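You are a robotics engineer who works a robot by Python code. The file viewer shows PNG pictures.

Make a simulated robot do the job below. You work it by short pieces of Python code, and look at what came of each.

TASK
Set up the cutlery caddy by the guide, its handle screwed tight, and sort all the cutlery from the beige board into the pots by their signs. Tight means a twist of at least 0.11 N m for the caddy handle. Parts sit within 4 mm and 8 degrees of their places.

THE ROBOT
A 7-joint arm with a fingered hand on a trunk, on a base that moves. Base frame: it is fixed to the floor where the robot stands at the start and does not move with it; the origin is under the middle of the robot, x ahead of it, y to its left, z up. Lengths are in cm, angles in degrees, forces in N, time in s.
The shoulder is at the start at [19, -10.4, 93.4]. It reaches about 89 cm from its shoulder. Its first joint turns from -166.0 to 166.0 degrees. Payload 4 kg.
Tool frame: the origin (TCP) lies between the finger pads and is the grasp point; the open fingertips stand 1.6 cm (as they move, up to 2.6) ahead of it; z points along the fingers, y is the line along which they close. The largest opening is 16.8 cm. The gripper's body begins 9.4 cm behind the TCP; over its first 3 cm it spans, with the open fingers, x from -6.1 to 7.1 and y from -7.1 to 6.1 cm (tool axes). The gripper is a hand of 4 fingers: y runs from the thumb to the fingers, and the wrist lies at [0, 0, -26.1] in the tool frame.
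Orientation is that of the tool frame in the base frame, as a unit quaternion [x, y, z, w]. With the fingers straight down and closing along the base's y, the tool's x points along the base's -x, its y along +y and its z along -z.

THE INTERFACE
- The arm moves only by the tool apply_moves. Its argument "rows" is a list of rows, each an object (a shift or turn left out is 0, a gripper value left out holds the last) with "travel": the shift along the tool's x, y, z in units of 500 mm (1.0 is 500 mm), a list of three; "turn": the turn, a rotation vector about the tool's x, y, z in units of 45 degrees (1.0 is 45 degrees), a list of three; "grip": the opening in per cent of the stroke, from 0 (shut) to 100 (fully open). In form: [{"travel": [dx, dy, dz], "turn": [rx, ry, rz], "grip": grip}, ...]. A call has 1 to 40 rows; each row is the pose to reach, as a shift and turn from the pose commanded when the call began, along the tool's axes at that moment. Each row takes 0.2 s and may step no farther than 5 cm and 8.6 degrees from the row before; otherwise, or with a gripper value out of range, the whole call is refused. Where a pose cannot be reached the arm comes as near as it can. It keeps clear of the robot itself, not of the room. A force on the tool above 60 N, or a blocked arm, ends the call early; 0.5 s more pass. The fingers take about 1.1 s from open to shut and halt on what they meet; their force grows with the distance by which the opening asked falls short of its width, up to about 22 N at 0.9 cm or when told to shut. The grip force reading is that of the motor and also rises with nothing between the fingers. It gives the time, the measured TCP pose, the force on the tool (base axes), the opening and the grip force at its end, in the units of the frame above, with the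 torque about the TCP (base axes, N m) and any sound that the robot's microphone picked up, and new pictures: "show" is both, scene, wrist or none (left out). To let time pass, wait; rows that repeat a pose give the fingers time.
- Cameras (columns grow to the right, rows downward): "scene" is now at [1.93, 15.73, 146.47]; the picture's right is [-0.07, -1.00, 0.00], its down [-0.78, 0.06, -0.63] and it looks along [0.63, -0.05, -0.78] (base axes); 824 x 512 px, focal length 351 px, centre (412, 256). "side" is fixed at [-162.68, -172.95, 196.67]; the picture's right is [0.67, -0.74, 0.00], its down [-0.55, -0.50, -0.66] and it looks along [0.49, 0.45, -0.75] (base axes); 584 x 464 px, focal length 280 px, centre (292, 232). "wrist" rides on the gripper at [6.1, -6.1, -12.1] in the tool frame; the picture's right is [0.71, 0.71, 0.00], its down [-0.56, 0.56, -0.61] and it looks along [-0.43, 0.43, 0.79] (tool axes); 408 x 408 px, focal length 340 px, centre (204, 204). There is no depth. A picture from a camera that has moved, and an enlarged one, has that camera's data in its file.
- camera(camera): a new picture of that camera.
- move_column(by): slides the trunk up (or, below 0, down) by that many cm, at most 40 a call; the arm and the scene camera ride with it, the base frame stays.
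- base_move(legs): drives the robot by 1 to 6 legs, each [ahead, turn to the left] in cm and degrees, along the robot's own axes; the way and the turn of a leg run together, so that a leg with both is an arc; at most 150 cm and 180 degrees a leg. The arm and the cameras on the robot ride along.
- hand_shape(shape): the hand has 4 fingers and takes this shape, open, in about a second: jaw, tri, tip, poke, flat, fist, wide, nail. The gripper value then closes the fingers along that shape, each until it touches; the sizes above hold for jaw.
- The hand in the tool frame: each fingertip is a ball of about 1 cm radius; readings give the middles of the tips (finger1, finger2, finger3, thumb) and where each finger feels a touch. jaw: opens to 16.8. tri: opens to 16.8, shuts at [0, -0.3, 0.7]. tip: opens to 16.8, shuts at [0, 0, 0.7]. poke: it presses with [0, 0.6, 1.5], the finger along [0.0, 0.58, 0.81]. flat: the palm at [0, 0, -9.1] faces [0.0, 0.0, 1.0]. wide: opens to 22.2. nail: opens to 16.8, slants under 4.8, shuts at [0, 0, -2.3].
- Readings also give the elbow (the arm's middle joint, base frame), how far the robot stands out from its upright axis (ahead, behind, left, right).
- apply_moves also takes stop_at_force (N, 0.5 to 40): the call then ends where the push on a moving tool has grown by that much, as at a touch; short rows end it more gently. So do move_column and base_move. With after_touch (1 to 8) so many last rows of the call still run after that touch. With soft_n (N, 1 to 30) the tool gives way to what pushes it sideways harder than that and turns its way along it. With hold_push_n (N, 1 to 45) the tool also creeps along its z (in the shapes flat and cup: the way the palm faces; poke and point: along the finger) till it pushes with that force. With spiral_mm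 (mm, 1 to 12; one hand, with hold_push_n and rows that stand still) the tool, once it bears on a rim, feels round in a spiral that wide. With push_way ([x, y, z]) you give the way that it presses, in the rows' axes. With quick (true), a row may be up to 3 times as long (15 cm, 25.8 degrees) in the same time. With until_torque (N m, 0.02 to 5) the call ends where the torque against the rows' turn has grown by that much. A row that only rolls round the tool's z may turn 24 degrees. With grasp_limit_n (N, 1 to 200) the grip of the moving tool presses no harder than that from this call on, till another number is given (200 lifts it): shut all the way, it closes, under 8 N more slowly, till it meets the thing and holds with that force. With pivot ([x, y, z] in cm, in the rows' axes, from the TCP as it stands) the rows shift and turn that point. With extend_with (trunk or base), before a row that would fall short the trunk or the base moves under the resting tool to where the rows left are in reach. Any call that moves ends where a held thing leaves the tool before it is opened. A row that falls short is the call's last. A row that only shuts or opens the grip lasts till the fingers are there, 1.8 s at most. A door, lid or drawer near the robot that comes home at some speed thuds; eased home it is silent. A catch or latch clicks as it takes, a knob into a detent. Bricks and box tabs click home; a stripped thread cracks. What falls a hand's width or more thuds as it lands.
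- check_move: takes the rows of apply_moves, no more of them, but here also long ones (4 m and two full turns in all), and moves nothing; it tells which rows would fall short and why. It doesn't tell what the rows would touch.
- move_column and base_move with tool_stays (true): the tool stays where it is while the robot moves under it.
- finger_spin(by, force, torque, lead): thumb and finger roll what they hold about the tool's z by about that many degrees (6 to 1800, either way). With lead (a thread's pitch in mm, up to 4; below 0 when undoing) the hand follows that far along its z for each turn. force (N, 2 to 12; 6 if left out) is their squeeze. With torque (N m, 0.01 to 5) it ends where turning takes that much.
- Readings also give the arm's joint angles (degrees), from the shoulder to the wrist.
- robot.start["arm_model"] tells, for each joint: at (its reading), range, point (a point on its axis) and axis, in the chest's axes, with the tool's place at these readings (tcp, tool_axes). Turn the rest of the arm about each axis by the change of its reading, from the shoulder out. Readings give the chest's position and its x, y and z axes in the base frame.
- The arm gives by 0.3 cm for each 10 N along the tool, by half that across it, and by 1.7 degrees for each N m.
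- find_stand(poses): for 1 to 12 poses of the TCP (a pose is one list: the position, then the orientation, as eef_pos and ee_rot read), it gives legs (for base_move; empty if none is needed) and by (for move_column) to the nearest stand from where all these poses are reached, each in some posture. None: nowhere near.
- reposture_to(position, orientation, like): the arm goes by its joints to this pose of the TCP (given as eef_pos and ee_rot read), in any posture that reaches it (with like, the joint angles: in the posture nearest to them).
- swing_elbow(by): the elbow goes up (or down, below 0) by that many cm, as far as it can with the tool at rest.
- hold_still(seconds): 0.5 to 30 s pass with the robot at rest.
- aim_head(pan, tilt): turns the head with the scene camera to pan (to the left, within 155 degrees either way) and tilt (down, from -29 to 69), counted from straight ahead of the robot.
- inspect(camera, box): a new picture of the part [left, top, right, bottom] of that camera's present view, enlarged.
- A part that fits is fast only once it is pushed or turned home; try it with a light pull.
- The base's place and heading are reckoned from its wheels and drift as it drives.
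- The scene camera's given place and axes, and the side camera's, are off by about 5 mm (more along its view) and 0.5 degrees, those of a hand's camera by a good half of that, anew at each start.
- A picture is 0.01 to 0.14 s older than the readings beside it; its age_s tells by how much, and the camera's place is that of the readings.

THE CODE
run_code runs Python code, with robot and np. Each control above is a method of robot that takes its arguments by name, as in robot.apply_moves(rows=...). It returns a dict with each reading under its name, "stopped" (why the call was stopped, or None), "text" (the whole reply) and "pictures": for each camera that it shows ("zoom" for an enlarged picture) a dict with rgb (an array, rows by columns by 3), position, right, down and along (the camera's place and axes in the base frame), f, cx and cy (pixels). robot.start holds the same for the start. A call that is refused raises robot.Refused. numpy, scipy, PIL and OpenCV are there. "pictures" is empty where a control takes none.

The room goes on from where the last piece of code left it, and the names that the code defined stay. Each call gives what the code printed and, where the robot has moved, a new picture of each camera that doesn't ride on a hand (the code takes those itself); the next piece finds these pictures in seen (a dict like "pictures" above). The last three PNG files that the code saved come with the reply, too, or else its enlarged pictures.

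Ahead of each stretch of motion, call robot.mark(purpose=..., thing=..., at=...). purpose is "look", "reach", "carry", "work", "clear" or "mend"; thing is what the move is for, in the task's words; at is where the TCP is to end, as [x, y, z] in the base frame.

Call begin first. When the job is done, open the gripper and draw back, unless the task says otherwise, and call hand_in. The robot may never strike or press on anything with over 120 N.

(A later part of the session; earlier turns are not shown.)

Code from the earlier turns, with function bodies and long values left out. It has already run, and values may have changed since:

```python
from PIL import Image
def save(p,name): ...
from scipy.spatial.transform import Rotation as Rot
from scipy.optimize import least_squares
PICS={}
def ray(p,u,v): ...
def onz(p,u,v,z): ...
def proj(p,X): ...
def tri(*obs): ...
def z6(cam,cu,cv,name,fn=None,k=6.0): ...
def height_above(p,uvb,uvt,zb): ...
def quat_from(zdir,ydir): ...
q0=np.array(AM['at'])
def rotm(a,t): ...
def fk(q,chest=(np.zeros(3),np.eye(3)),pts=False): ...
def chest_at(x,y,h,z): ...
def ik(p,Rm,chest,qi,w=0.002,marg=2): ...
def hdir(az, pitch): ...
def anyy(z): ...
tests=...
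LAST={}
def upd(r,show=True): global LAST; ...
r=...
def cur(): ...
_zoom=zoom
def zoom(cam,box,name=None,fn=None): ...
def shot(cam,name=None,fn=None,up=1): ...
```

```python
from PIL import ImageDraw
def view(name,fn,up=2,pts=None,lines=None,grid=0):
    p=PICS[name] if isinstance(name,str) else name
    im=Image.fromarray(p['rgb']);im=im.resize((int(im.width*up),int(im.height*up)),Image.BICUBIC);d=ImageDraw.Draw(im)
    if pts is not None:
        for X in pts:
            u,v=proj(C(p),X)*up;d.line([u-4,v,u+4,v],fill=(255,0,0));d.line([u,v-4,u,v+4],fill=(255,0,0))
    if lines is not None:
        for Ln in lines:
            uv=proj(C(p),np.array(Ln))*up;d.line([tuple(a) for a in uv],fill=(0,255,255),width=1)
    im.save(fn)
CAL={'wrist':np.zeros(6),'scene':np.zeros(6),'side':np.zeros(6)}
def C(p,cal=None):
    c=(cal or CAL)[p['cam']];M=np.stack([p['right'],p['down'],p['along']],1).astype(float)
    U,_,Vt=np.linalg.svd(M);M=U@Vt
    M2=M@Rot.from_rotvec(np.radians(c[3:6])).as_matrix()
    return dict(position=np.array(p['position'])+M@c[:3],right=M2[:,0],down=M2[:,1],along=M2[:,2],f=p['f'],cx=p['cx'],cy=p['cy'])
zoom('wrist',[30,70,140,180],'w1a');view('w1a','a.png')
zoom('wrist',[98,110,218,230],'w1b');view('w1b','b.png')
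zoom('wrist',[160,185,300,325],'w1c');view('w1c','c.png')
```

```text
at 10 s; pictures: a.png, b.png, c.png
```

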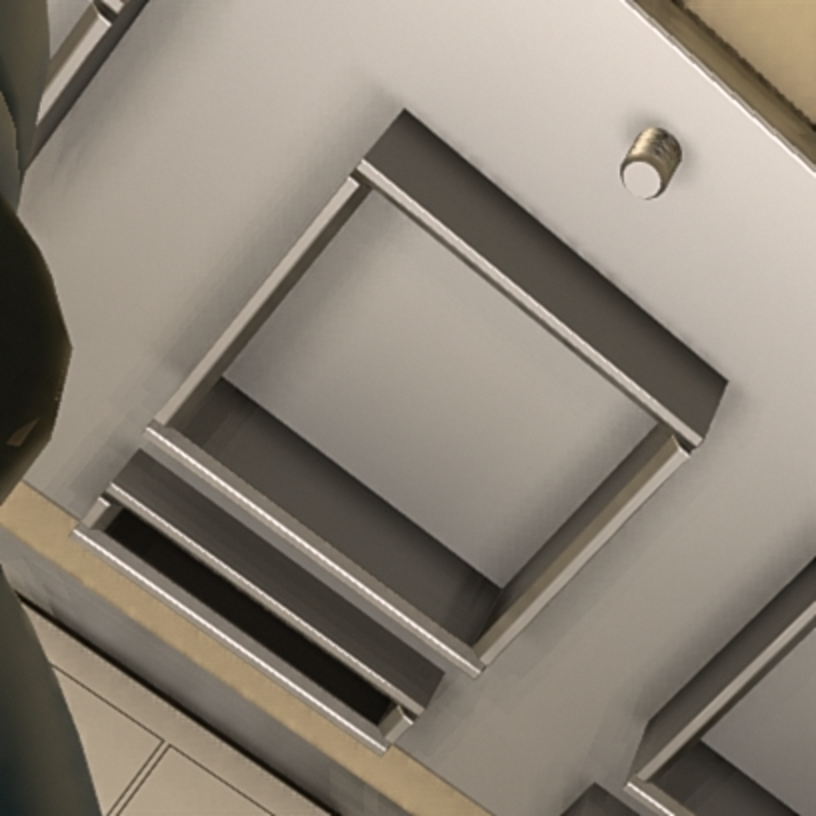

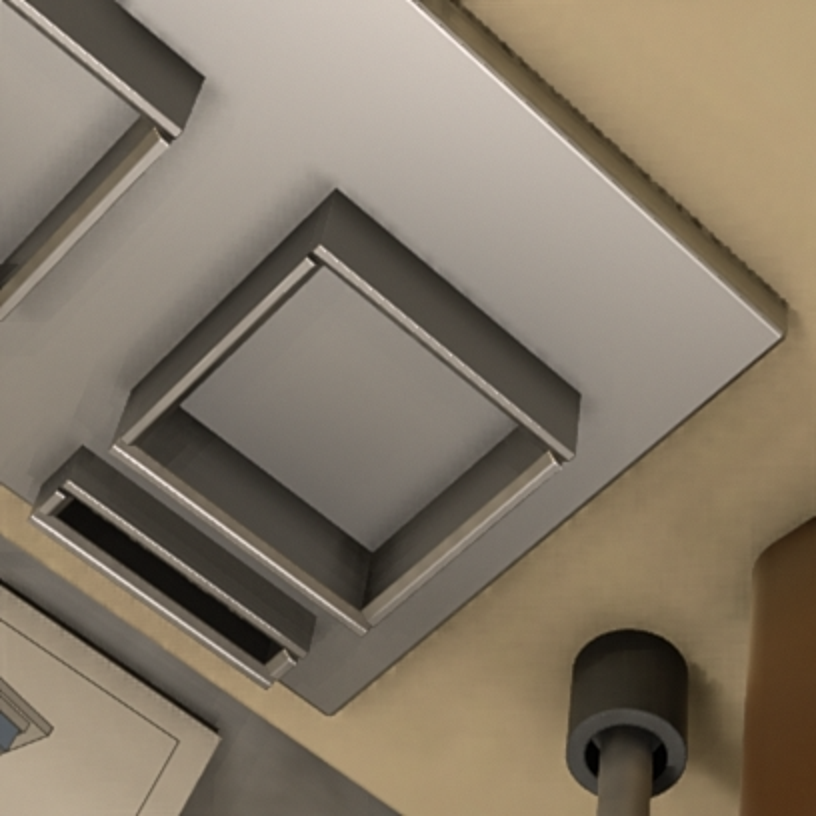

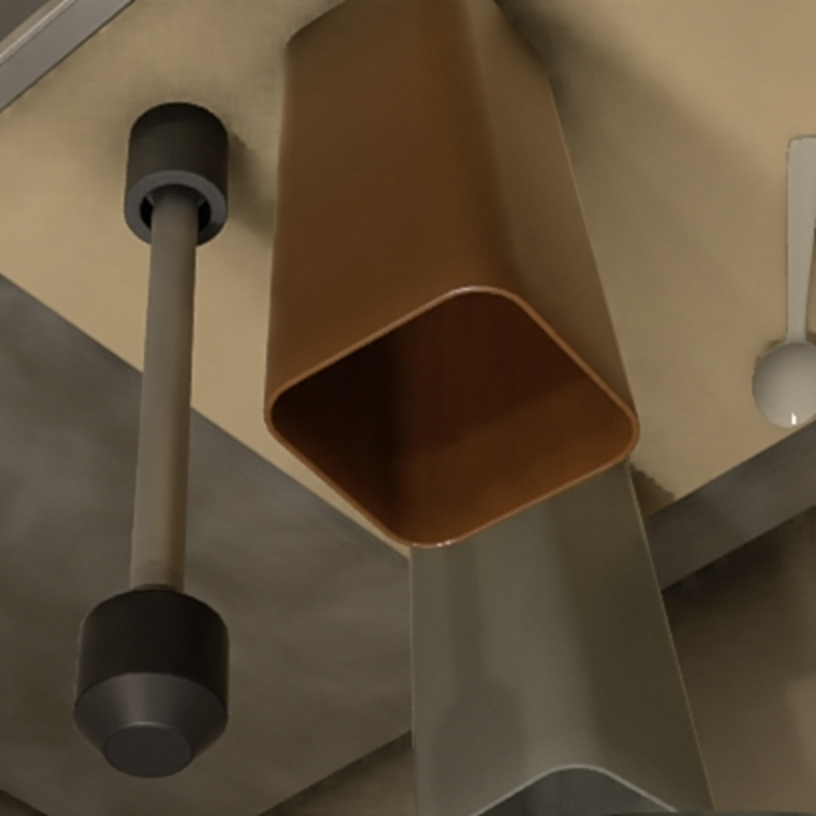

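```python
z6('scene',330,245,'s1A','a.png')
z6('scene',335,322,'s1B','b.png')
z6('scene',590,265,'s1C','c.png')
```

```text
at 10 s; pictures: a.png, b.png, c.png
```

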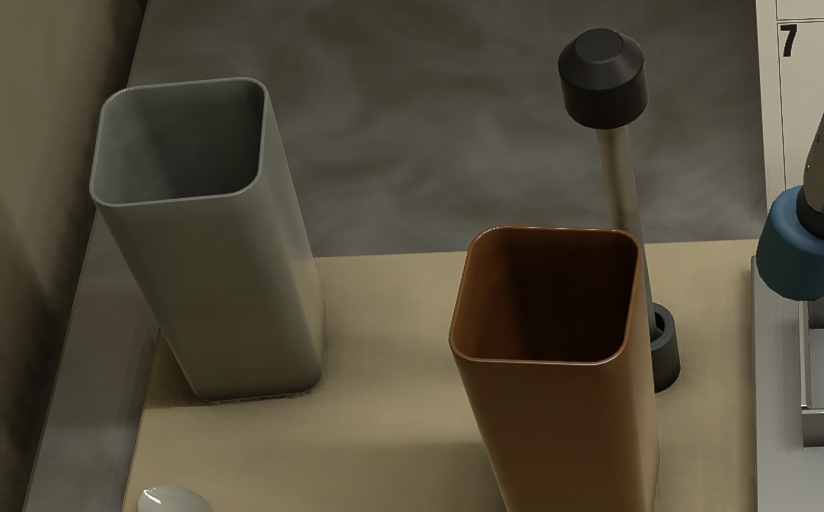

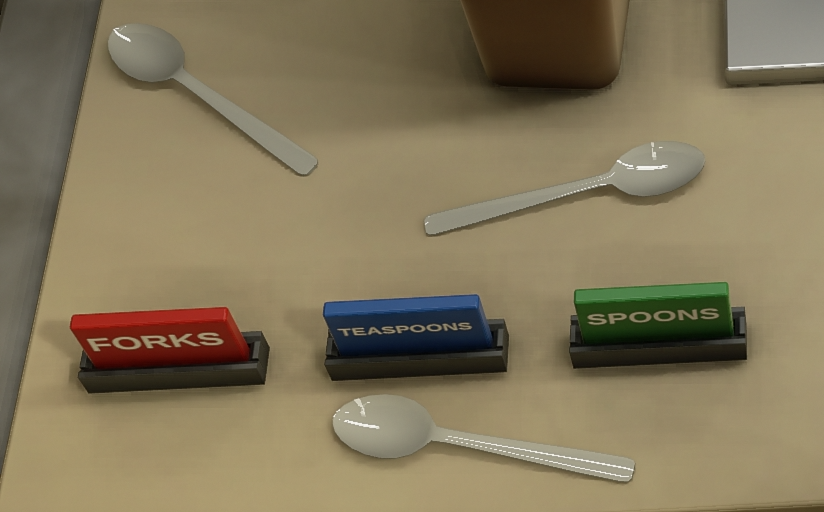

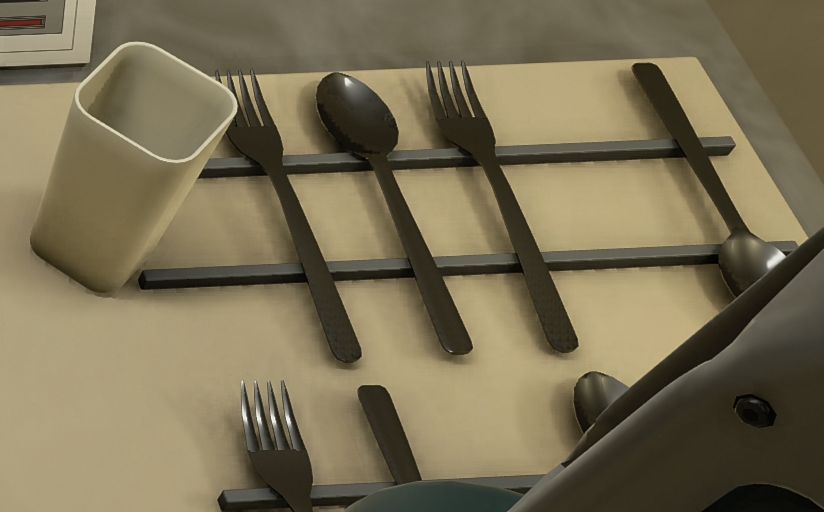

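```python
from scipy.spatial.transform import Slerp
OBS=[]
def add(pic,up,**pts):
    for k,(u,v) in pts.items(): OBS.append((pic,k,u/up,v/up))
# names ending in _p lie on the plate's top; n/f near/far, l/r robot's left/right
add('w1a',2,Monr_p=(405,108),Monl_p=(728,381),Mifr_p=(222,377),Mifl_p=(501,588),SMnr_p=(140,448),SMnl_p=(445,673),stud=(642,180),Lofr_p=(648,719),Lifr_p=(700,740),SLnr_p=(596,782))
add('w1b',2,Lonr_p=(337,187),Lonl_p=(581,394),Lofr_p=(133,393),Lifr_p=(180,407),Lifl_p=(371,552),SLnr_p=(83,444),SLnl_p=(316,617),Pnl_p=(783,338),Pfl_p=(331,715),Monl_p=(205,78))
add('w1c',2,knob=(148,750))
add('s1base',1,Lonl_p=(96,344),Lonr_p=(256,337),Lifl_p=(103,226),Lifr_p=(238,222),Monl_p=(333,334),Mifl_p=(334,217),Ronl_p=(580,311),Ronr_p=(711,305),Rifl_p=(583,215),Rifr_p=(677,212),SMnl_p=(318,176),SLnr_p=(240,179),SRnr_p=(683,162),stud=(422,359),Pnl_p=(50,430),Pnr_p=(794,395),Pfr_p=(720,126),Pfl_p=(44,155))
add('s1A',1,knob=(599,46))
PTS={}
def bundle(verbose=True,posesig=(0.04,0.08)):
    global CAL,PTS,ZP
    names=sorted({o[1] for o in OBS if o[1].endswith('_p') or len({tuple(np.round(PICS[a[0]]['position'],1)) for a in OBS if a[1]==o[1]})>1})
    obs=[o for o in OBS if o[1] in names]
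    key=lambda p:(p['cam'],)+tuple(np.round(p['position'],1))+tuple(np.round(p['right'],2))
    keys=sorted({key(PICS[o[0]]) for o in obs})
    X0=[]
    for n in names:
        oo=[(C(PICS[o[0]]),o[2],o[3]) for o in obs if o[1]==n]
        X0.append(onz(*oo[0],82.9) if n.endswith('_p') else tri(*oo)[0])
    x0=np.r_[CAL['wrist'],CAL['scene'],82.9,np.ravel(X0),np.zeros(6*len(keys))]
    nP=13+3*len(names)
    def f(x,parts=False):
        X=x[13:nP].reshape(-1,3);E=x[nP:].reshape(-1,6);res=[];cams={}
        for pic,n,u,v in obs:
            p=PICS[pic]
            if pic not in cams: cams[pic]=C(p,{p['cam']:(x[:6] if p['cam']=='wrist' else x[6:12])+E[keys.index(key(p))]})
            c=cams[pic];Xi=X[names.index(n)];d=np.linalg.norm(Xi-c['position'])
            res+=list((proj(c,Xi)-[u,v])*d/c['f']/(0.035 if p['cam']=='wrist' else 0.05))
        if parts: return np.array(res).reshape(-1,2)
        res+=[(X[i,2]-x[12])/0.02 for i,n in enumerate(names) if n.endswith('_p')]
        res+=list(x[:3]/0.3)+list(x[3:6]/0.3)+list(x[6:9]/0.5)+list(x[9:12]/0.5)
        res+=list((E[:,:3]/posesig[0]).ravel())+list((E[:,3:]/posesig[1]).ravel())
        return np.array(res)
    s=least_squares(f,x0,loss='soft_l1');x=s.x
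    CAL['wrist']=x[:6].copy();CAL['scene']=x[6:12].copy();ZP=x[12]
    PTS={n:x[13+3*i:16+3*i].copy() for i,n in enumerate(names)}
    if verbose:
        sg=np.sqrt(np.diag(np.linalg.pinv(s.jac.T@s.jac)))
        print('wrist',CAL['wrist'],'scene',CAL['scene'],'ZP',round(ZP,2),'+-',sg[12].round(2))
        rr=f(x,True);print('rms',np.sqrt((rr**2).mean()).round(2),[(o[0],o[1],r_.round(1)) for o,r_ in zip(obs,rr) if np.linalg.norm(r_)>3])
        for i,n in enumerate(names): print(n,PTS[n],sg[13+3*i:16+3*i])
bundle()
def make_rows(wps,vmax=4.0,wmax=8.0,blend=3.0,ease=True,start=None,grip0=None,vend=None):
    """wps: list of (pos,Rot or None,grip or None[,vmax]); base frame. Corners are rounded."""
    p0,R0=start or cur();g0=GRIP if grip0 is None else grip0
    P=[p0];Rs=[R0];G=[g0];V=[]
    for w in wps:
        P.append(np.array(w[0],float));Rs.append(w[1] if w[1] is not None else Rs[-1]);G.append(w[2] if len(w)>2 and w[2] is not None else G[-1]);V.append(w[3] if len(w)>3 else vmax)
    T=[0]
    for i in range(len(V)):
        T.append(T[-1]+max(np.linalg.norm(P[i+1]-P[i])/V[i],np.degrees((Rs[i].inv()*Rs[i+1]).magnitude())/wmax,0.3))
    T=np.array(T);P=np.array(P);Q=np.array([r_.as_quat() for r_ in Rs])
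    sl=Slerp(T,Rot.from_quat(Q))
    n=int(np.ceil(T[-1]+(1.0 if ease else 0)-1e-6));n=max(n,1)
    w=np.ones(n)
    if ease and n>=3: w[0]=w[-1]=0.5
    ts=np.cumsum(w)/w.sum()*T[-1]
    rows=[];prev=np.zeros(3);poses=[]
    for t in ts:
        h=min(blend/4.0,t,T[-1]-t);tt=np.clip(t+np.linspace(-h,h,9),0,T[-1])
        p=np.array([np.interp(tt,T,P[:,k]).mean() for k in range(3)]);R=sl(tt).mean()
        rv=(R0.inv()*R).as_rotvec();a=np.linalg.norm(rv)
        if a>1e-6:
            c=[rv,rv/a*(a-2*np.pi)];rv=min(c,key=lambda z:np.linalg.norm(z-prev))
        prev=rv
        rows.append(dict(travel=(R0.inv().apply(p-p0)/50).tolist(),turn=(np.degrees(rv)/45).tolist(),grip=float(np.clip(np.interp(t,T,G),0,100))))
        poses.append((p,R))
    return rows,poses
GRIP=100.0
def brief(r):
    p,R=cur();M=R.as_matrix()
    print('t',r['time_s'],'pos',p,'z',M[:,2],'y',M[:,1],'| F',r['force'],'T',r['ft_torque'],'w',r['width'],'gf',r['grip_force'],'| q',r['joint angles'],'| stop:',r['stopped'])
    known=('time_s','eef_pos','ee_rot','force','ft_torque','width','grip_force','shape','fingertips','joint angles','elbow','trunk travel','robot x','stands out','chest','head pan')
    for l in r['text'].split('\n'):
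        if not l.startswith(known): print('   ',l)
def go(wps,vmax=4.0,wmax=8.0,blend=3.0,ease=True,hold=0,check=False,**kw):
    global GRIP
    rows,poses=make_rows(wps,vmax,wmax,blend,ease);rows+=[dict(rows[-1]) for _ in range(hold)]
    if check:
        print(len(rows),'rows:',robot.check_move(rows=rows)['text']);return poses
    r=robot.apply_moves(rows=rows,**kw);upd(r,False);GRIP=rows[-1]['grip'];brief(r);return r
def Rdown(yaw): # fingers down; the tool's y is the base's y turned by yaw (to the left)
    return Rot.from_euler('z',yaw,degrees=True)*Rot.from_quat([0,1,0,0])
def gp(w): return float(np.clip(w/16.8*100,0,100))
```

```text
wrist [ 0.15 -0.    0.05 -0.   -0.08  0.02] scene [ 0.38 -0.29  0.04 -0.24 -0.2   0.08] ZP 83.22 +- 0.81
rms 1.46 [('s1base', 'Lifr_p', array([-11.9,  -0.8])), ('s1base', 'Mifl_p', array([-3.1, -0.4]))]
Lifl_p [71.41 33.01 83.22] [0.66 0.43 0.81]
Lifr_p [71.54 27.79 83.22] [0.66 0.4  0.81]
Lofr_p [71.96 26.89 83.22] [0.67 0.4  0.81]
Lonl_p [65.2  33.26 83.22] [0.58 0.42 0.81]
Lonr_p [65.36 26.68 83.22] [0.58 0.39 0.81]
Mifl_p [71.65 23.22 83.22] [0.66 0.39 0.81]
Mifr_p [71.86 17.49 83.22] [0.67 0.4  0.81]
Monl_p [65.47 23.48 83.22] [0.58 0.38 0.81]
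Monr_p [65.65 16.9  83.22] [0.58 0.39 0.81]
Pfl_p [75.54 35.53 83.22] [0.72 0.46 0.81]
Pfr_p [76.28  5.55 83.22] [0.73 0.48 0.81]
Pnl_p [61.18 35.09 83.22] [0.53 0.43 0.81]
Pnr_p [61.88  5.22 83.22] [0.55 0.46 0.81]
Rifl_p [71.4  12.36 83.22] [0.66 0.42 0.81]
Rifr_p [71.44  8.3  83.22] [0.66 0.45 0.81]
Ronl_p [66.31 13.22 83.22] [0.6  0.41 0.81]
Ronr_p [66.45  7.74 83.22] [0.6  0.45 0.81]
SLnl_p [73.64 33.39 83.22] [0.7  0.44 0.81]
SLnr_p [73.79 27.03 83.22] [0.7  0.4  0.81]
SMnl_p [73.92 23.62 83.22] [0.7  0.4  0.81]
SMnr_p [74.08 17.25 83.22] [0.7  0.4  0.81]
SRnr_p [74.24  7.56 83.22] [0.7  0.46 0.81]
knob [ 70.15  39.85 101.28] [0.59 0.45 0.54]
stud [63.27 20.14 84.36] [0.57 0.38 0.85]
at 10 s; pictures: none, as the robot has not moved
```

```python
OBS[:]=[o for o in OBS if (o[0],o[1]) not in {('w1b','Lifr_p'),('w1a','Lifr_p'),('s1base','Mifl_p'),('s1base','Rifl_p')}]
robot.mark(purpose='reach',thing='caddy handle',at=[70.2,39.8,99.5])
go([([61,31.5,109.5],Rdown(52),100)],check=True)
go([([61,31.5,109.5],Rdown(52),100)])
shot('wrist','w2','a.png',2)
```

```text
8 rows: every row is in reach
fingertips at the last pose, as now bent (base frame): [[55.2, 24.3, 108.8], [53.6, 37.3, 108.8], [66.7, 38.9, 108.8], [68.3, 25.9, 108.8]]
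t 11.7 pos [ 60.82  31.62 109.3 ] z [ 0. -0. -1.] y [-0.79  0.61 -0.  ] | F [-0.3, 0.2, 0.4] T [0.0, 0.02, -0.04] w 16.79 gf 0.0 | q [0.0, -31.0, -7.0, 102.6, 2.8, 84.3, -111.3] | stop: None
    joints allow a turn about the tool's z of: [310.0, -70.0]
at 12 s; pictures: scene, side, a.png
```

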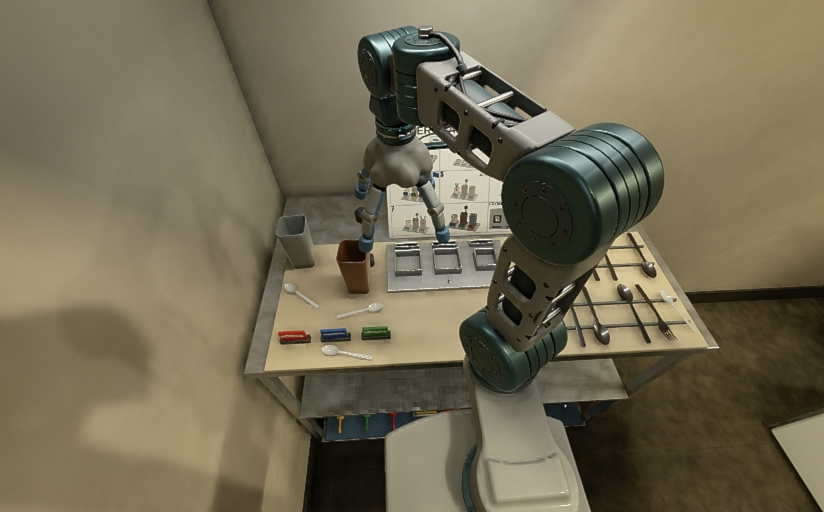

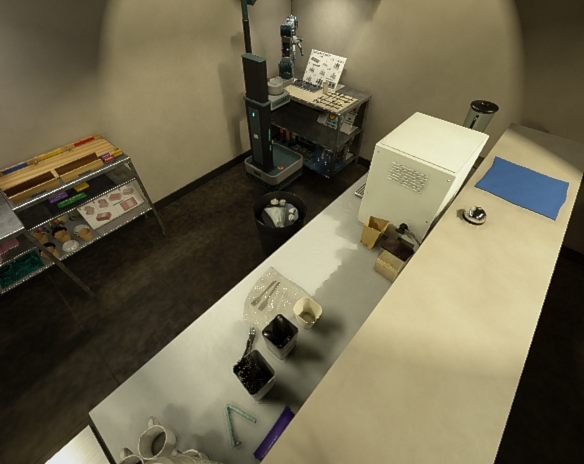

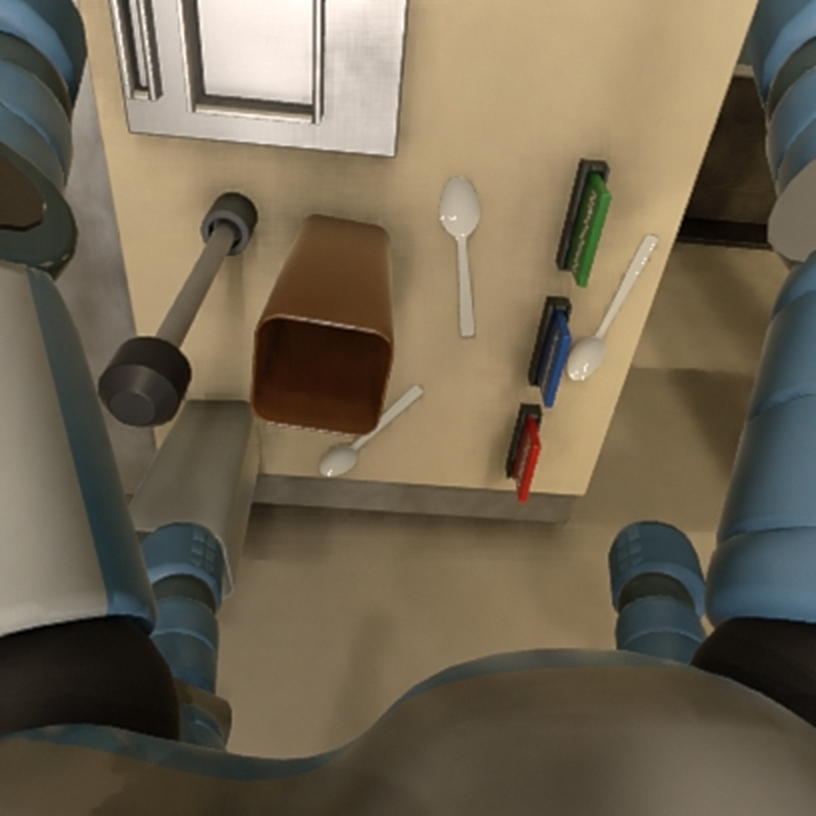

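```python
zoom('wrist',[40,90,170,220],'w2a');view('w2a','a.png')
zoom('wrist',[50,0,210,160],'w2b');view('w2b','b.png')
zoom('wrist',[205,70,345,210],'w2c');view('w2c','c.png')
zoom('wrist',[150,150,300,300],'w2d')
z6('scene',448,262,'s2base');z6('scene',620,320,'s2right',k=5)
print(LAST['chest position'],LAST['chest axes'],PICS['s2base']['position'],PICS['s1base']['position'])
```

```text
[13.66, 14.89, 108.26] [[0.9991, 0.0434, 0.0001], [-0.0434, 0.9991, 0.0], [-0.0001, 0.0, 1.0]] [ 14.89  30.7  153.4 ] [ 14.89  30.7  153.48]
at 12 s; pictures: a.png, b.png, c.png
```

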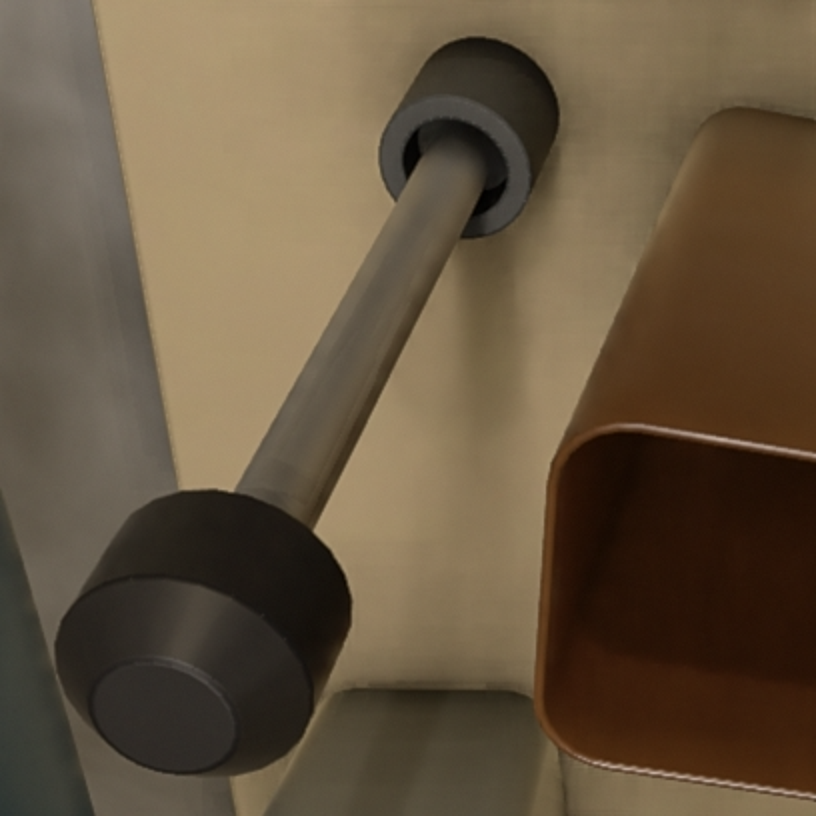

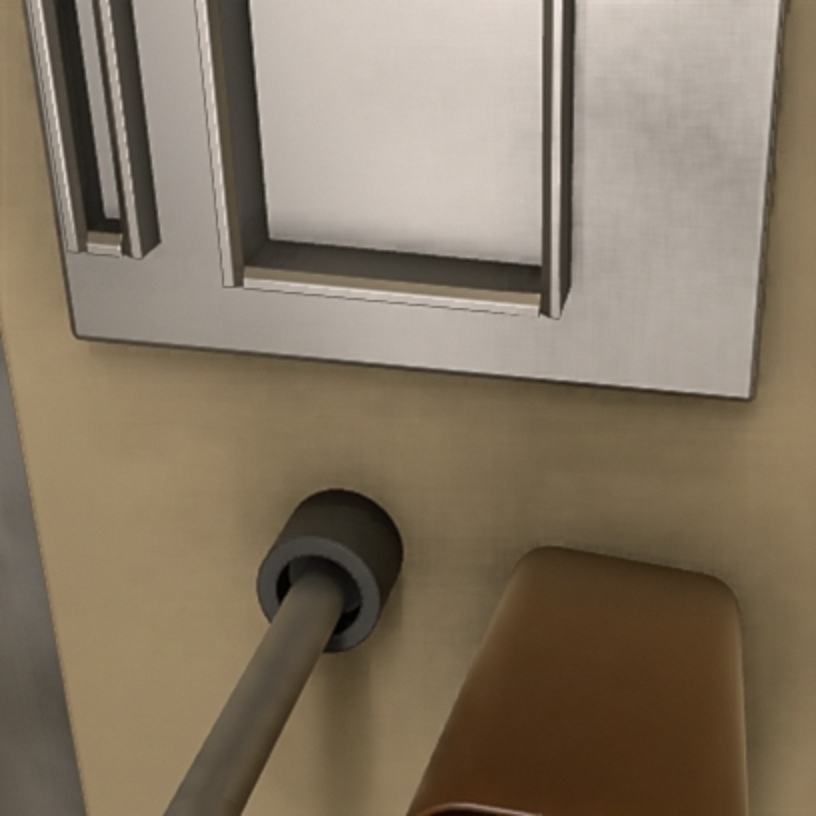

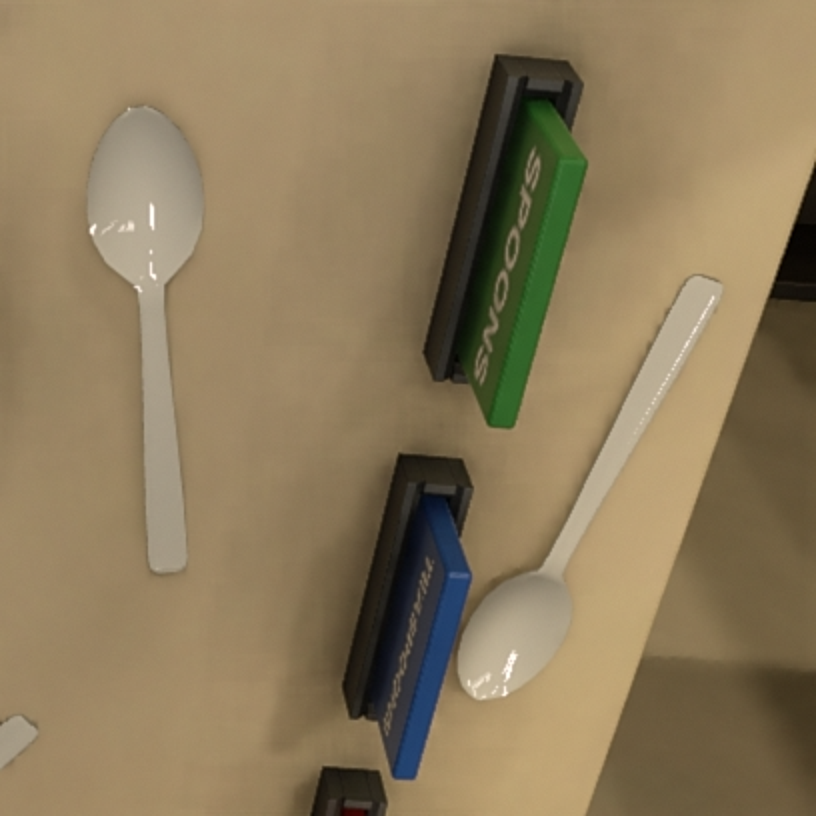

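```python
add('w2a',2,knob=(164,716),cup=(455,166))
add('w2b',2,Pfl_p=(75,337),Pnl_p=(751,398),Lifl_p=(270,239),SLnl_p=(160,241),Lonl_p=(572,290))
add('w2c',2,gR=(573,161),gL=(501,425),bR=(459,575),bL=(404,776),t2end=(168,572),t2tip=(140,106),t3end=(705,278),t3tip=(478,698))
add('s1B',1,gL=(576,294),gR=(727,287),bL=(325,306),bR=(479,299),rL=(72,319),rR=(229,312),t2end=(426,226),t2tip=(705,159),t3end=(633,470),t3tip=(333,422),t1end=(312,168),t1tip=(112,30))
add('w1b',2,cup=(627,760))
bundle()
def circ(c,r,n=40): 
    a=np.linspace(0,2*np.pi,n);return np.array(c)+np.stack([r*np.cos(a),r*np.sin(a),0*a],1)
k=PTS['knob']
view('w2a','a.png',lines=[circ(k,0.85),circ(k-[0,0,0.8],1.5),circ(k-[0,0,2.8],1.5),circ(PTS['cup'],1.35)])
view('w1c','b.png',lines=[circ(k,0.85),circ(k-[0,0,0.8],1.5),circ(k-[0,0,2.8],1.5),circ(PTS['cup'],1.35)])
```

```text
wrist [ 0.08  0.09  0.24 -0.02 -0.1   0.07] scene [ 0.26 -0.27 -0.15 -0.19 -0.21 -0.  ] ZP 83.0 +- 0.61
rms 0.56 []
Lifl_p [71.66 33.18 83.01] [0.29 0.17 0.61]
Lifr_p [71.75 27.31 83.  ] [0.31 0.19 0.61]
Lofr_p [72.24 27.01 83.  ] [0.32 0.19 0.61]
Lonl_p [65.43 33.42 83.  ] [0.23 0.15 0.61]
Lonr_p [65.61 26.8  83.  ] [0.24 0.17 0.61]
Mifl_p [71.95 23.35 83.  ] [0.31 0.21 0.61]
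Mifr_p [72.13 17.57 83.  ] [0.33 0.25 0.61]
Monl_p [65.72 23.59 83.  ] [0.25 0.19 0.61]
Monr_p [65.9  16.99 83.  ] [0.26 0.24 0.61]
Pfl_p [75.87 35.69 83.  ] [0.34 0.18 0.61]
Pfr_p [76.63  5.53 83.  ] [0.4  0.36 0.61]
Pnl_p [61.44 35.23 83.  ] [0.2  0.14 0.61]
Pnr_p [62.13  5.19 83.  ] [0.28 0.35 0.61]
Rifr_p [71.75  8.29 83.  ] [0.35 0.33 0.61]
Ronl_p [66.58 13.24 83.  ] [0.29 0.28 0.61]
Ronr_p [66.73  7.72 83.  ] [0.31 0.33 0.61]
SLnl_p [73.91 33.53 83.  ] [0.32 0.17 0.61]
SLnr_p [74.08 27.15 83.  ] [0.33 0.19 0.61]
SMnl_p [74.21 23.72 83.  ] [0.33 0.21 0.61]
SMnr_p [74.36 17.34 83.  ] [0.35 0.26 0.61]
SRnr_p [74.57  7.55 83.  ] [0.37 0.34 0.61]
bL [49.75 49.   86.1 ] [0.15 0.2  0.58]
bR [49.91 43.67 86.11] [0.14 0.15 0.57]
cup [70.5  40.02 85.01] [0.29 0.21 0.63]
gL [50.   40.22 86.09] [0.14 0.13 0.57]
gR [50.15 34.9  86.05] [0.13 0.12 0.57]
knob [ 70.54  40.1  101.03] [0.27 0.18 0.46]
stud [63.46 20.23 84.24] [0.26 0.21 0.63]
t2end [55.21 46.81 81.97] [0.17 0.18 0.62]
t2tip [57.68 36.11 82.27] [0.17 0.13 0.61]
t3end [45.23 38.39 81.84] [0.14 0.13 0.61]
t3tip [47.2  49.25 82.21] [0.15 0.19 0.62]
at 12 s; pictures: a.png, b.png
```

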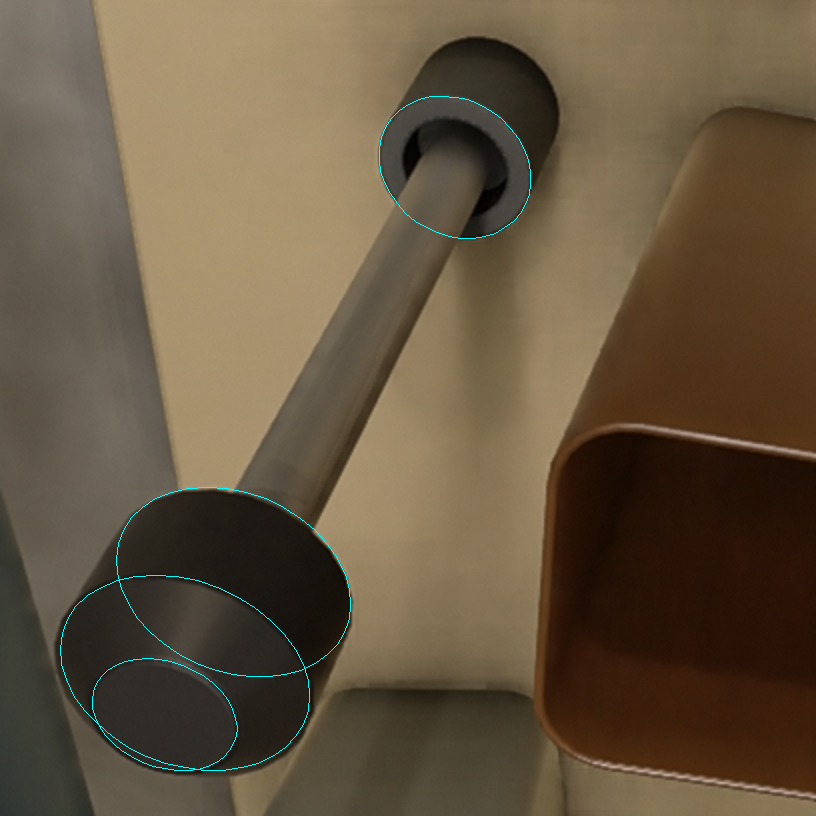

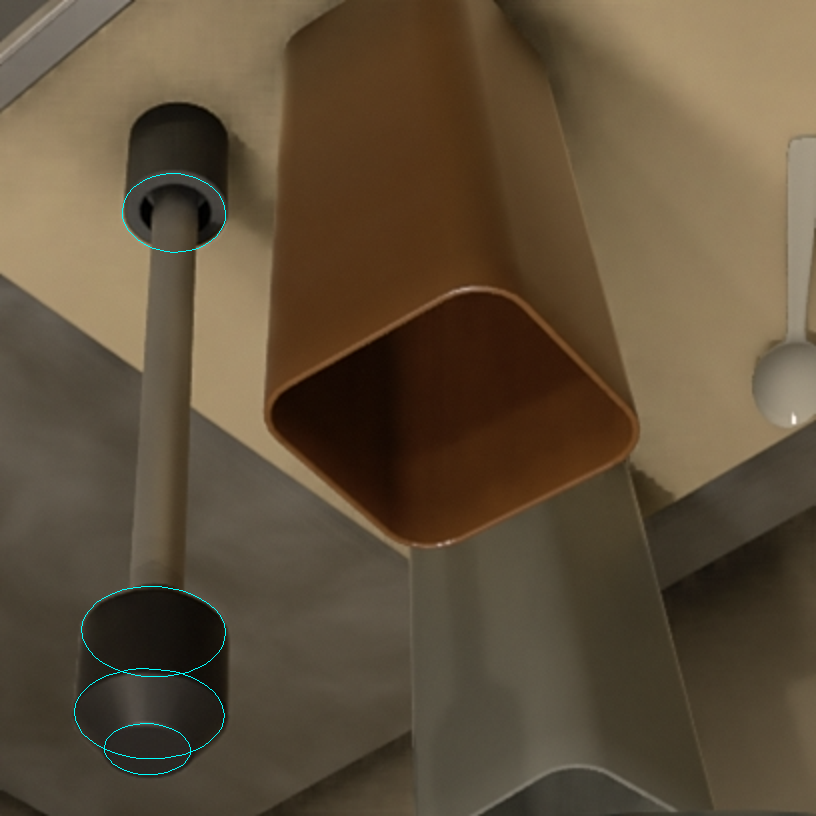

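```python
go([([70.5,40.1,104.8],Rdown(86),70)])
shot('wrist','w3','a.png',2)
print(LAST['fingertips'])
```

```text
t 13.4 pos [ 70.51  40.16 104.93] z [ 0.  0. -1.] y [-1.    0.07 -0.  ] | F [0.5, -0.6, 0.5] T [0.03, 0.0, -0.02] w 11.46 gf 0.0 | q [-3.0, -28.6, 21.2, 76.8, -0.4, 82.1, -141.4] | stop: None
    joints allow a turn about the tool's z of: [330.0, -100.0]
[[6.5, 0.04, 0.68], [0.04, 6.54, 0.65], [-6.52, 0.04, 0.68], [-0.01, -6.53, 0.73]]
at 13 s; pictures: scene, side, a.png
```

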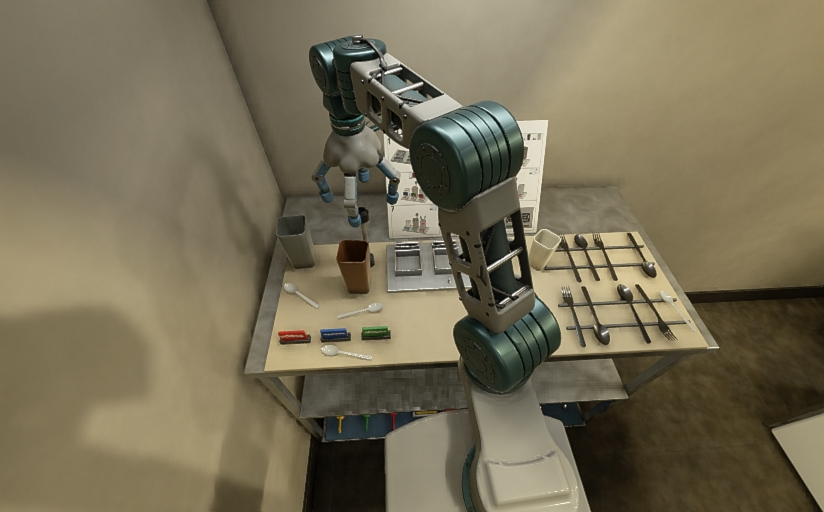

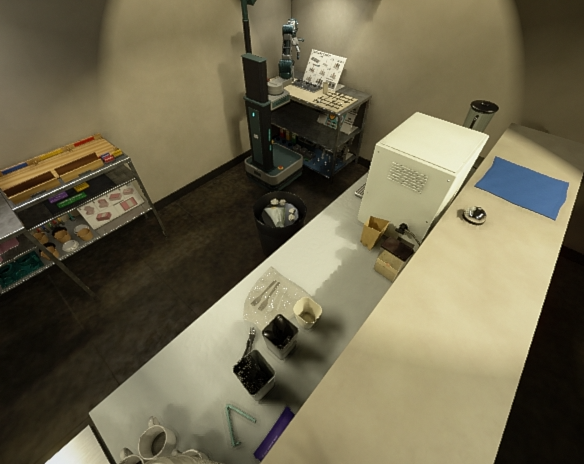

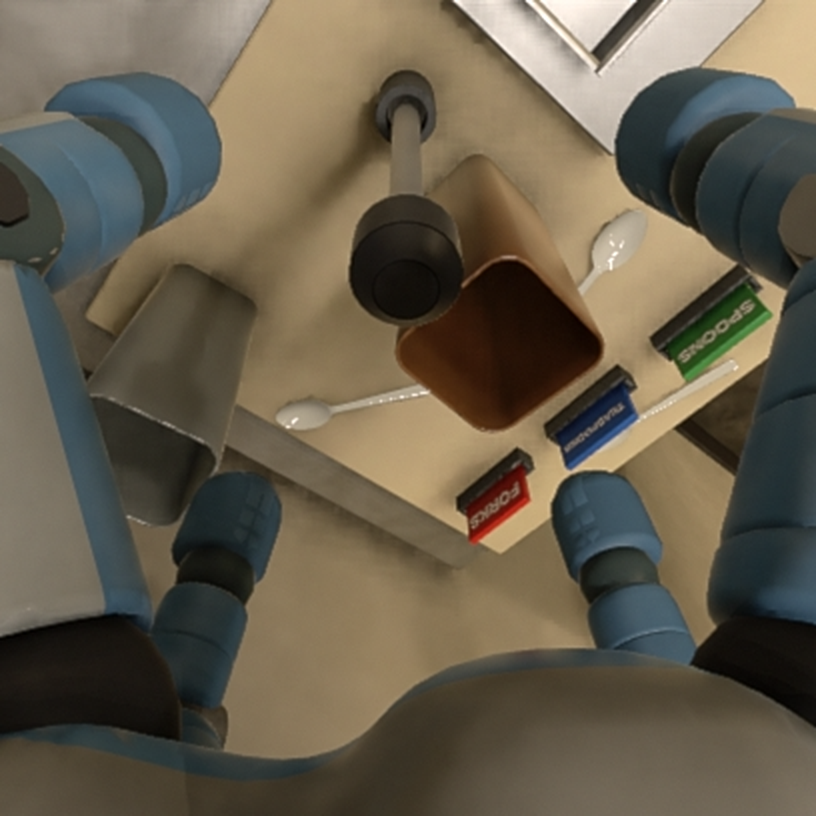

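```python
zoom('wrist',[135,25,275,165],'w3a');view('w3a','a.png')
zoom('wrist',[220,95,400,275],'w3b');view('w3b','b.png')
zoom('wrist',[30,120,220,310],'w3c');view('w3c','c.png')
zoom('wrist',[185,110,315,240],'w3d')
z6('scene',605,320,'s3near');z6('scene',605,260,'s3far');z6('scene',660,300,'s3r');z6('scene',355,195,'s3hand')
```

```text
at 13 s; pictures: a.png, b.png, c.png
```

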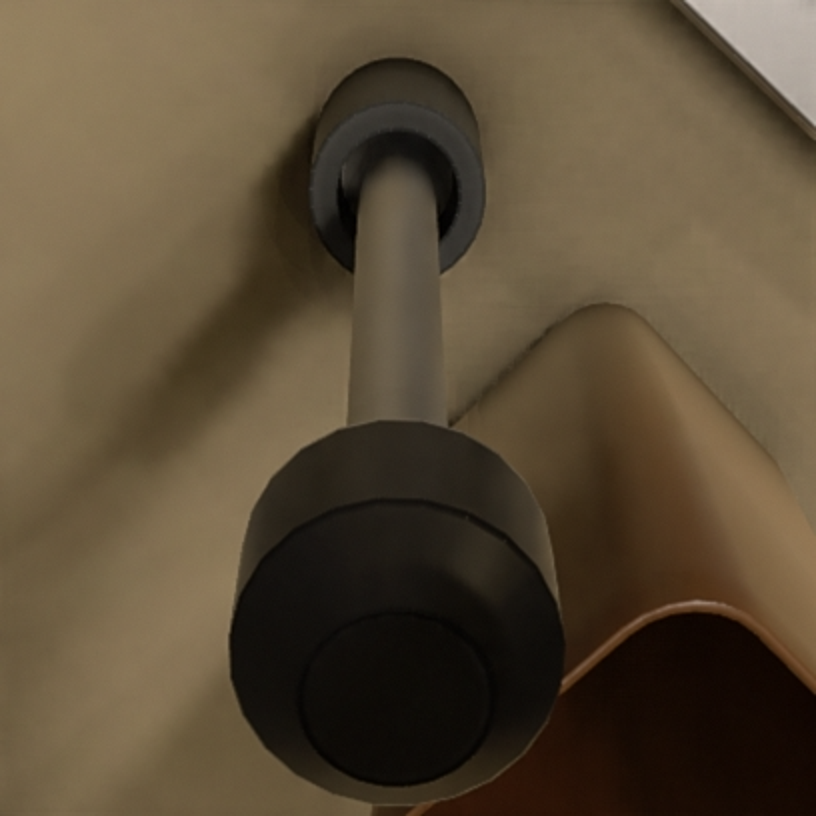

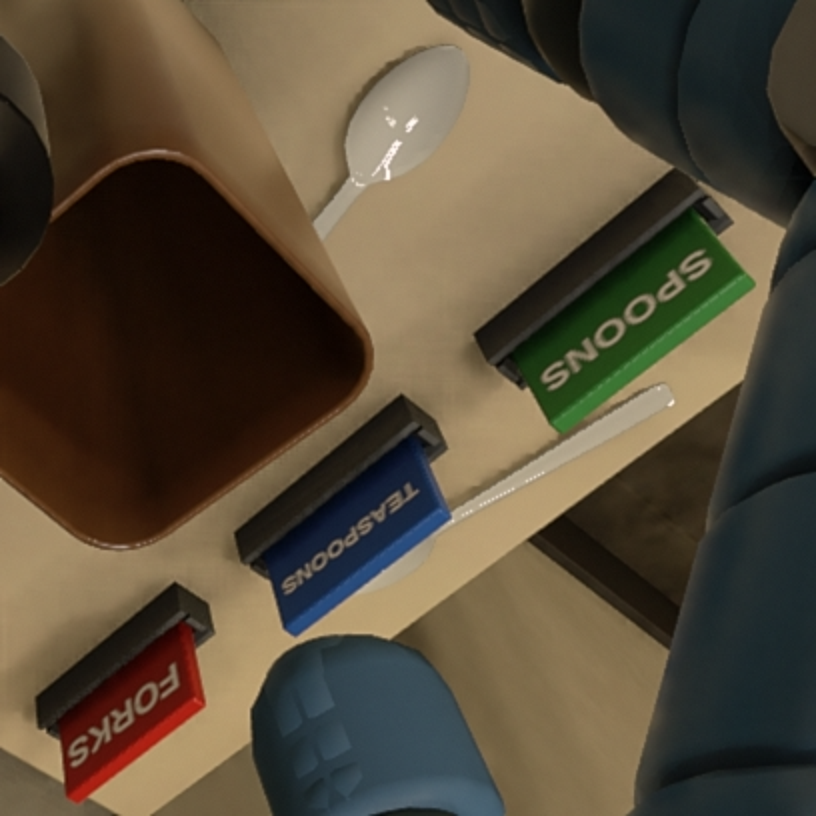

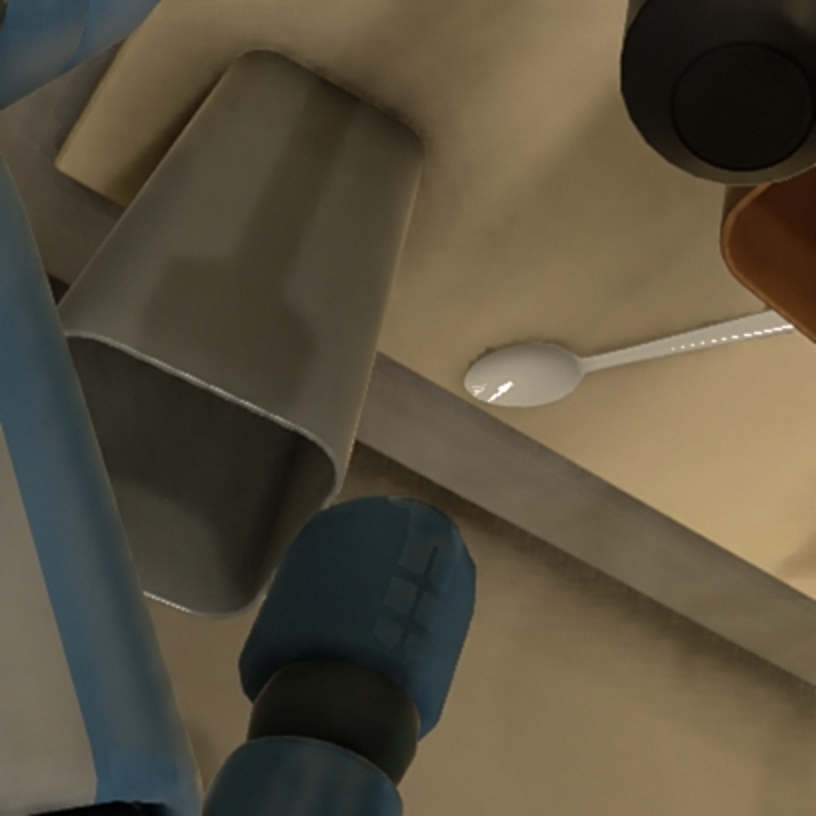

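```python
add('w3a',2,knob=(397,699),cup=(398,192))
add('w3b',2,gR=(750,281),gL=(559,429),bR=(446,514),bL=(292,629),rR=(199,704),rL=(73,795),t2tip=(459,47),t3end=(670,394))
add('w3c',2,t1tip=(464,383))
bundle(False);print(CAL,ZP,{k:PTS[k] for k in ['knob','cup','stud','gL','gR','t3end']})
k=PTS['knob']
if np.linalg.norm(k[:2]-[70.5,40.1])<0.6 and abs(k[2]-101)<0.8:
    go([([k[0],k[1],k[2]-1.15],Rdown(86),gp(5.0))],vmax=2.0)
    def grip(g,n=1,**kw):
        global GRIP
        r=robot.apply_moves(rows=[dict(grip=float(g))]*n,**kw);upd(r,False);GRIP=float(g);brief(r);print(r['fingertips']);return r
    grip(0)
    shot('wrist','w4','a.png',2)
```

```text
{'wrist': array([ 0.06,  0.07,  0.23,  0.13, -0.18, -0.05]), 'scene': array([ 0.01, -0.15, -0.28, -0.17, -0.02, -0.13]), 'side': array([0., 0., 0., 0., 0., 0.])} 82.5755842190483 {'knob': array([ 70.7 ,  40.17, 100.77]), 'cup': array([70.77, 40.16, 84.39]), 'stud': array([63.66, 20.11, 83.8 ]), 'gL': array([50.02, 40.23, 85.75]), 'gR': array([50.18, 34.88, 85.7 ]), 't3end': array([45.22, 38.38, 81.54])}
t 14.8 pos [70.88 40.08 99.74] z [-0. -0. -1.] y [-1.    0.06  0.  ] | F [0.8, -0.2, -0.5] T [0.0, 0.02, 0.03] w 5.44 gf 7.5 | q [-1.3, -30.7, 23.3, 84.2, -0.1, 72.6, -141.6] | stop: None
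    joints allow a turn about the tool's z of: [330.0, -30.0]
t 16.5 pos [70.88 40.09 99.73] z [-0. -0. -1.] y [-1.    0.06  0.  ] | F [0.4, -0.1, 0.1] T [0.02, 0.07, 0.0] w 2.93 gf 22.0 | q [-1.3, -30.7, 23.3, 84.2, -0.2, 72.6, -141.6] | stop: None
    mean force: [-0.04, -0.1, 0.1]
    touch: [[1.55, 0.0, 0.58], [0.03, 1.54, 0.64], [-1.62, 0.05, 0.71], [0.02, -1.67, 0.59]]
    joints allow a turn about the tool's z of: [330.0, -30.0]
[[2.24, -0.08, 0.59], [-0.02, 2.18, 0.55], [-2.13, 0.02, 0.63], [-0.03, -2.22, 0.65]]
at 17 s; pictures: scene, side, a.png
```

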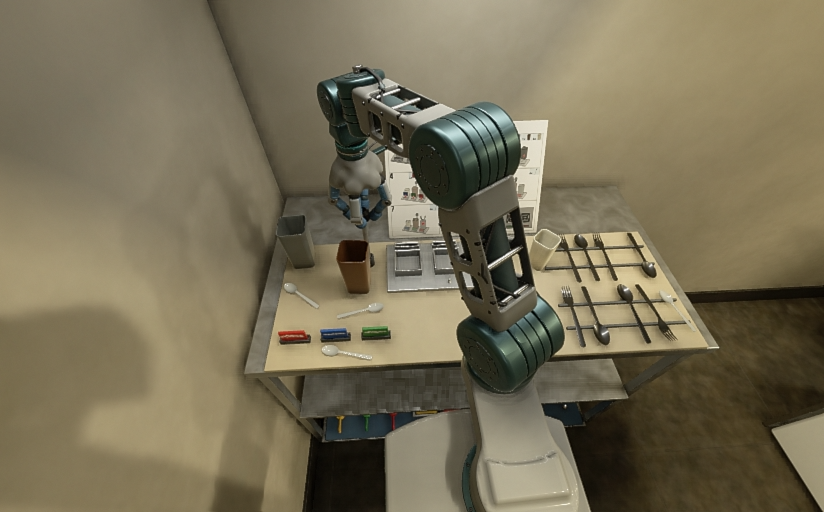

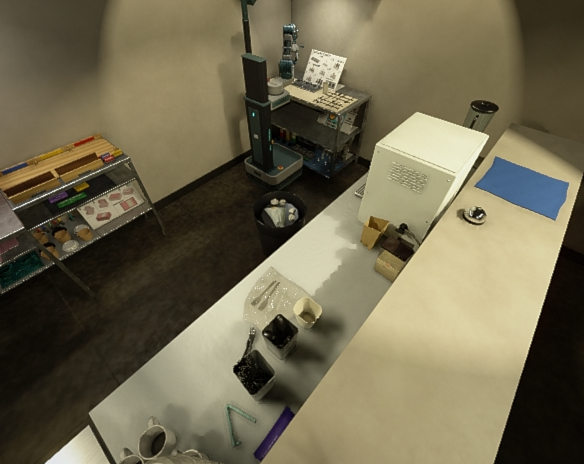

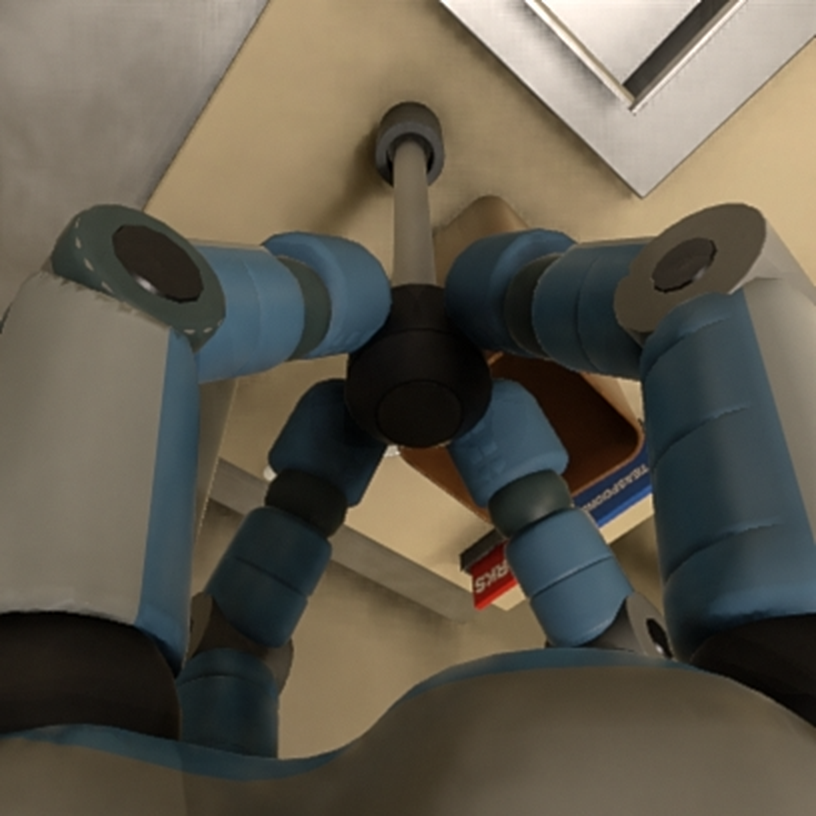

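```python
zoom('wrist',[135,25,275,165],'w4a')
p,R=cur();st=PTS['stud'];ZG=p[2]
robot.mark(purpose='carry',thing='caddy handle',at=[st[0],st[1],ZG+2.3])
wps=[(p+[0,0,3.6],R,0,2.0),(p+[-0.2,-0.6,5.8],R,0,2.5),([st[0]+0.8,st[1]+2.5,ZG+5.6],R,0),([st[0],st[1],ZG+3.8],R,0,2.0)]
go(wps,blend=2,check=True)
go(wps,blend=2)
shot('wrist','w5','a.png',2)
zoom('wrist',[150,20,260,130],'w5a');view('w5a','b.png')
z6('scene',448,262,'s5base','c.png')
```

```text
10 rows: every row is in reach
fingertips at the last pose, as now bent (base frame): [[63.4, 17.9, 102.9], [61.3, 20.3, 102.9], [63.7, 22.3, 102.9], [65.7, 20.0, 102.8]]
t 19.2 pos [ 63.67  20.17 103.46] z [-0.01  0.   -1.  ] y [-1.    0.06  0.01] | F [0.6, -0.3, -0.6] T [0.03, 0.0, 0.0] w 2.93 gf 21.5 | q [19.3, -35.8, -4.8, 112.3, -0.7, 72.9, -156.6] | stop: None
    touch: [[1.67, -0.05, 0.64], [0.05, 1.59, 0.57], [-1.63, 0.02, 0.56], [-0.01, -1.6, 0.66]]
    joints allow a turn about the tool's z of: [360.0, -20.0]
at 19 s; pictures: scene, side, a.png, b.png, c.png
```

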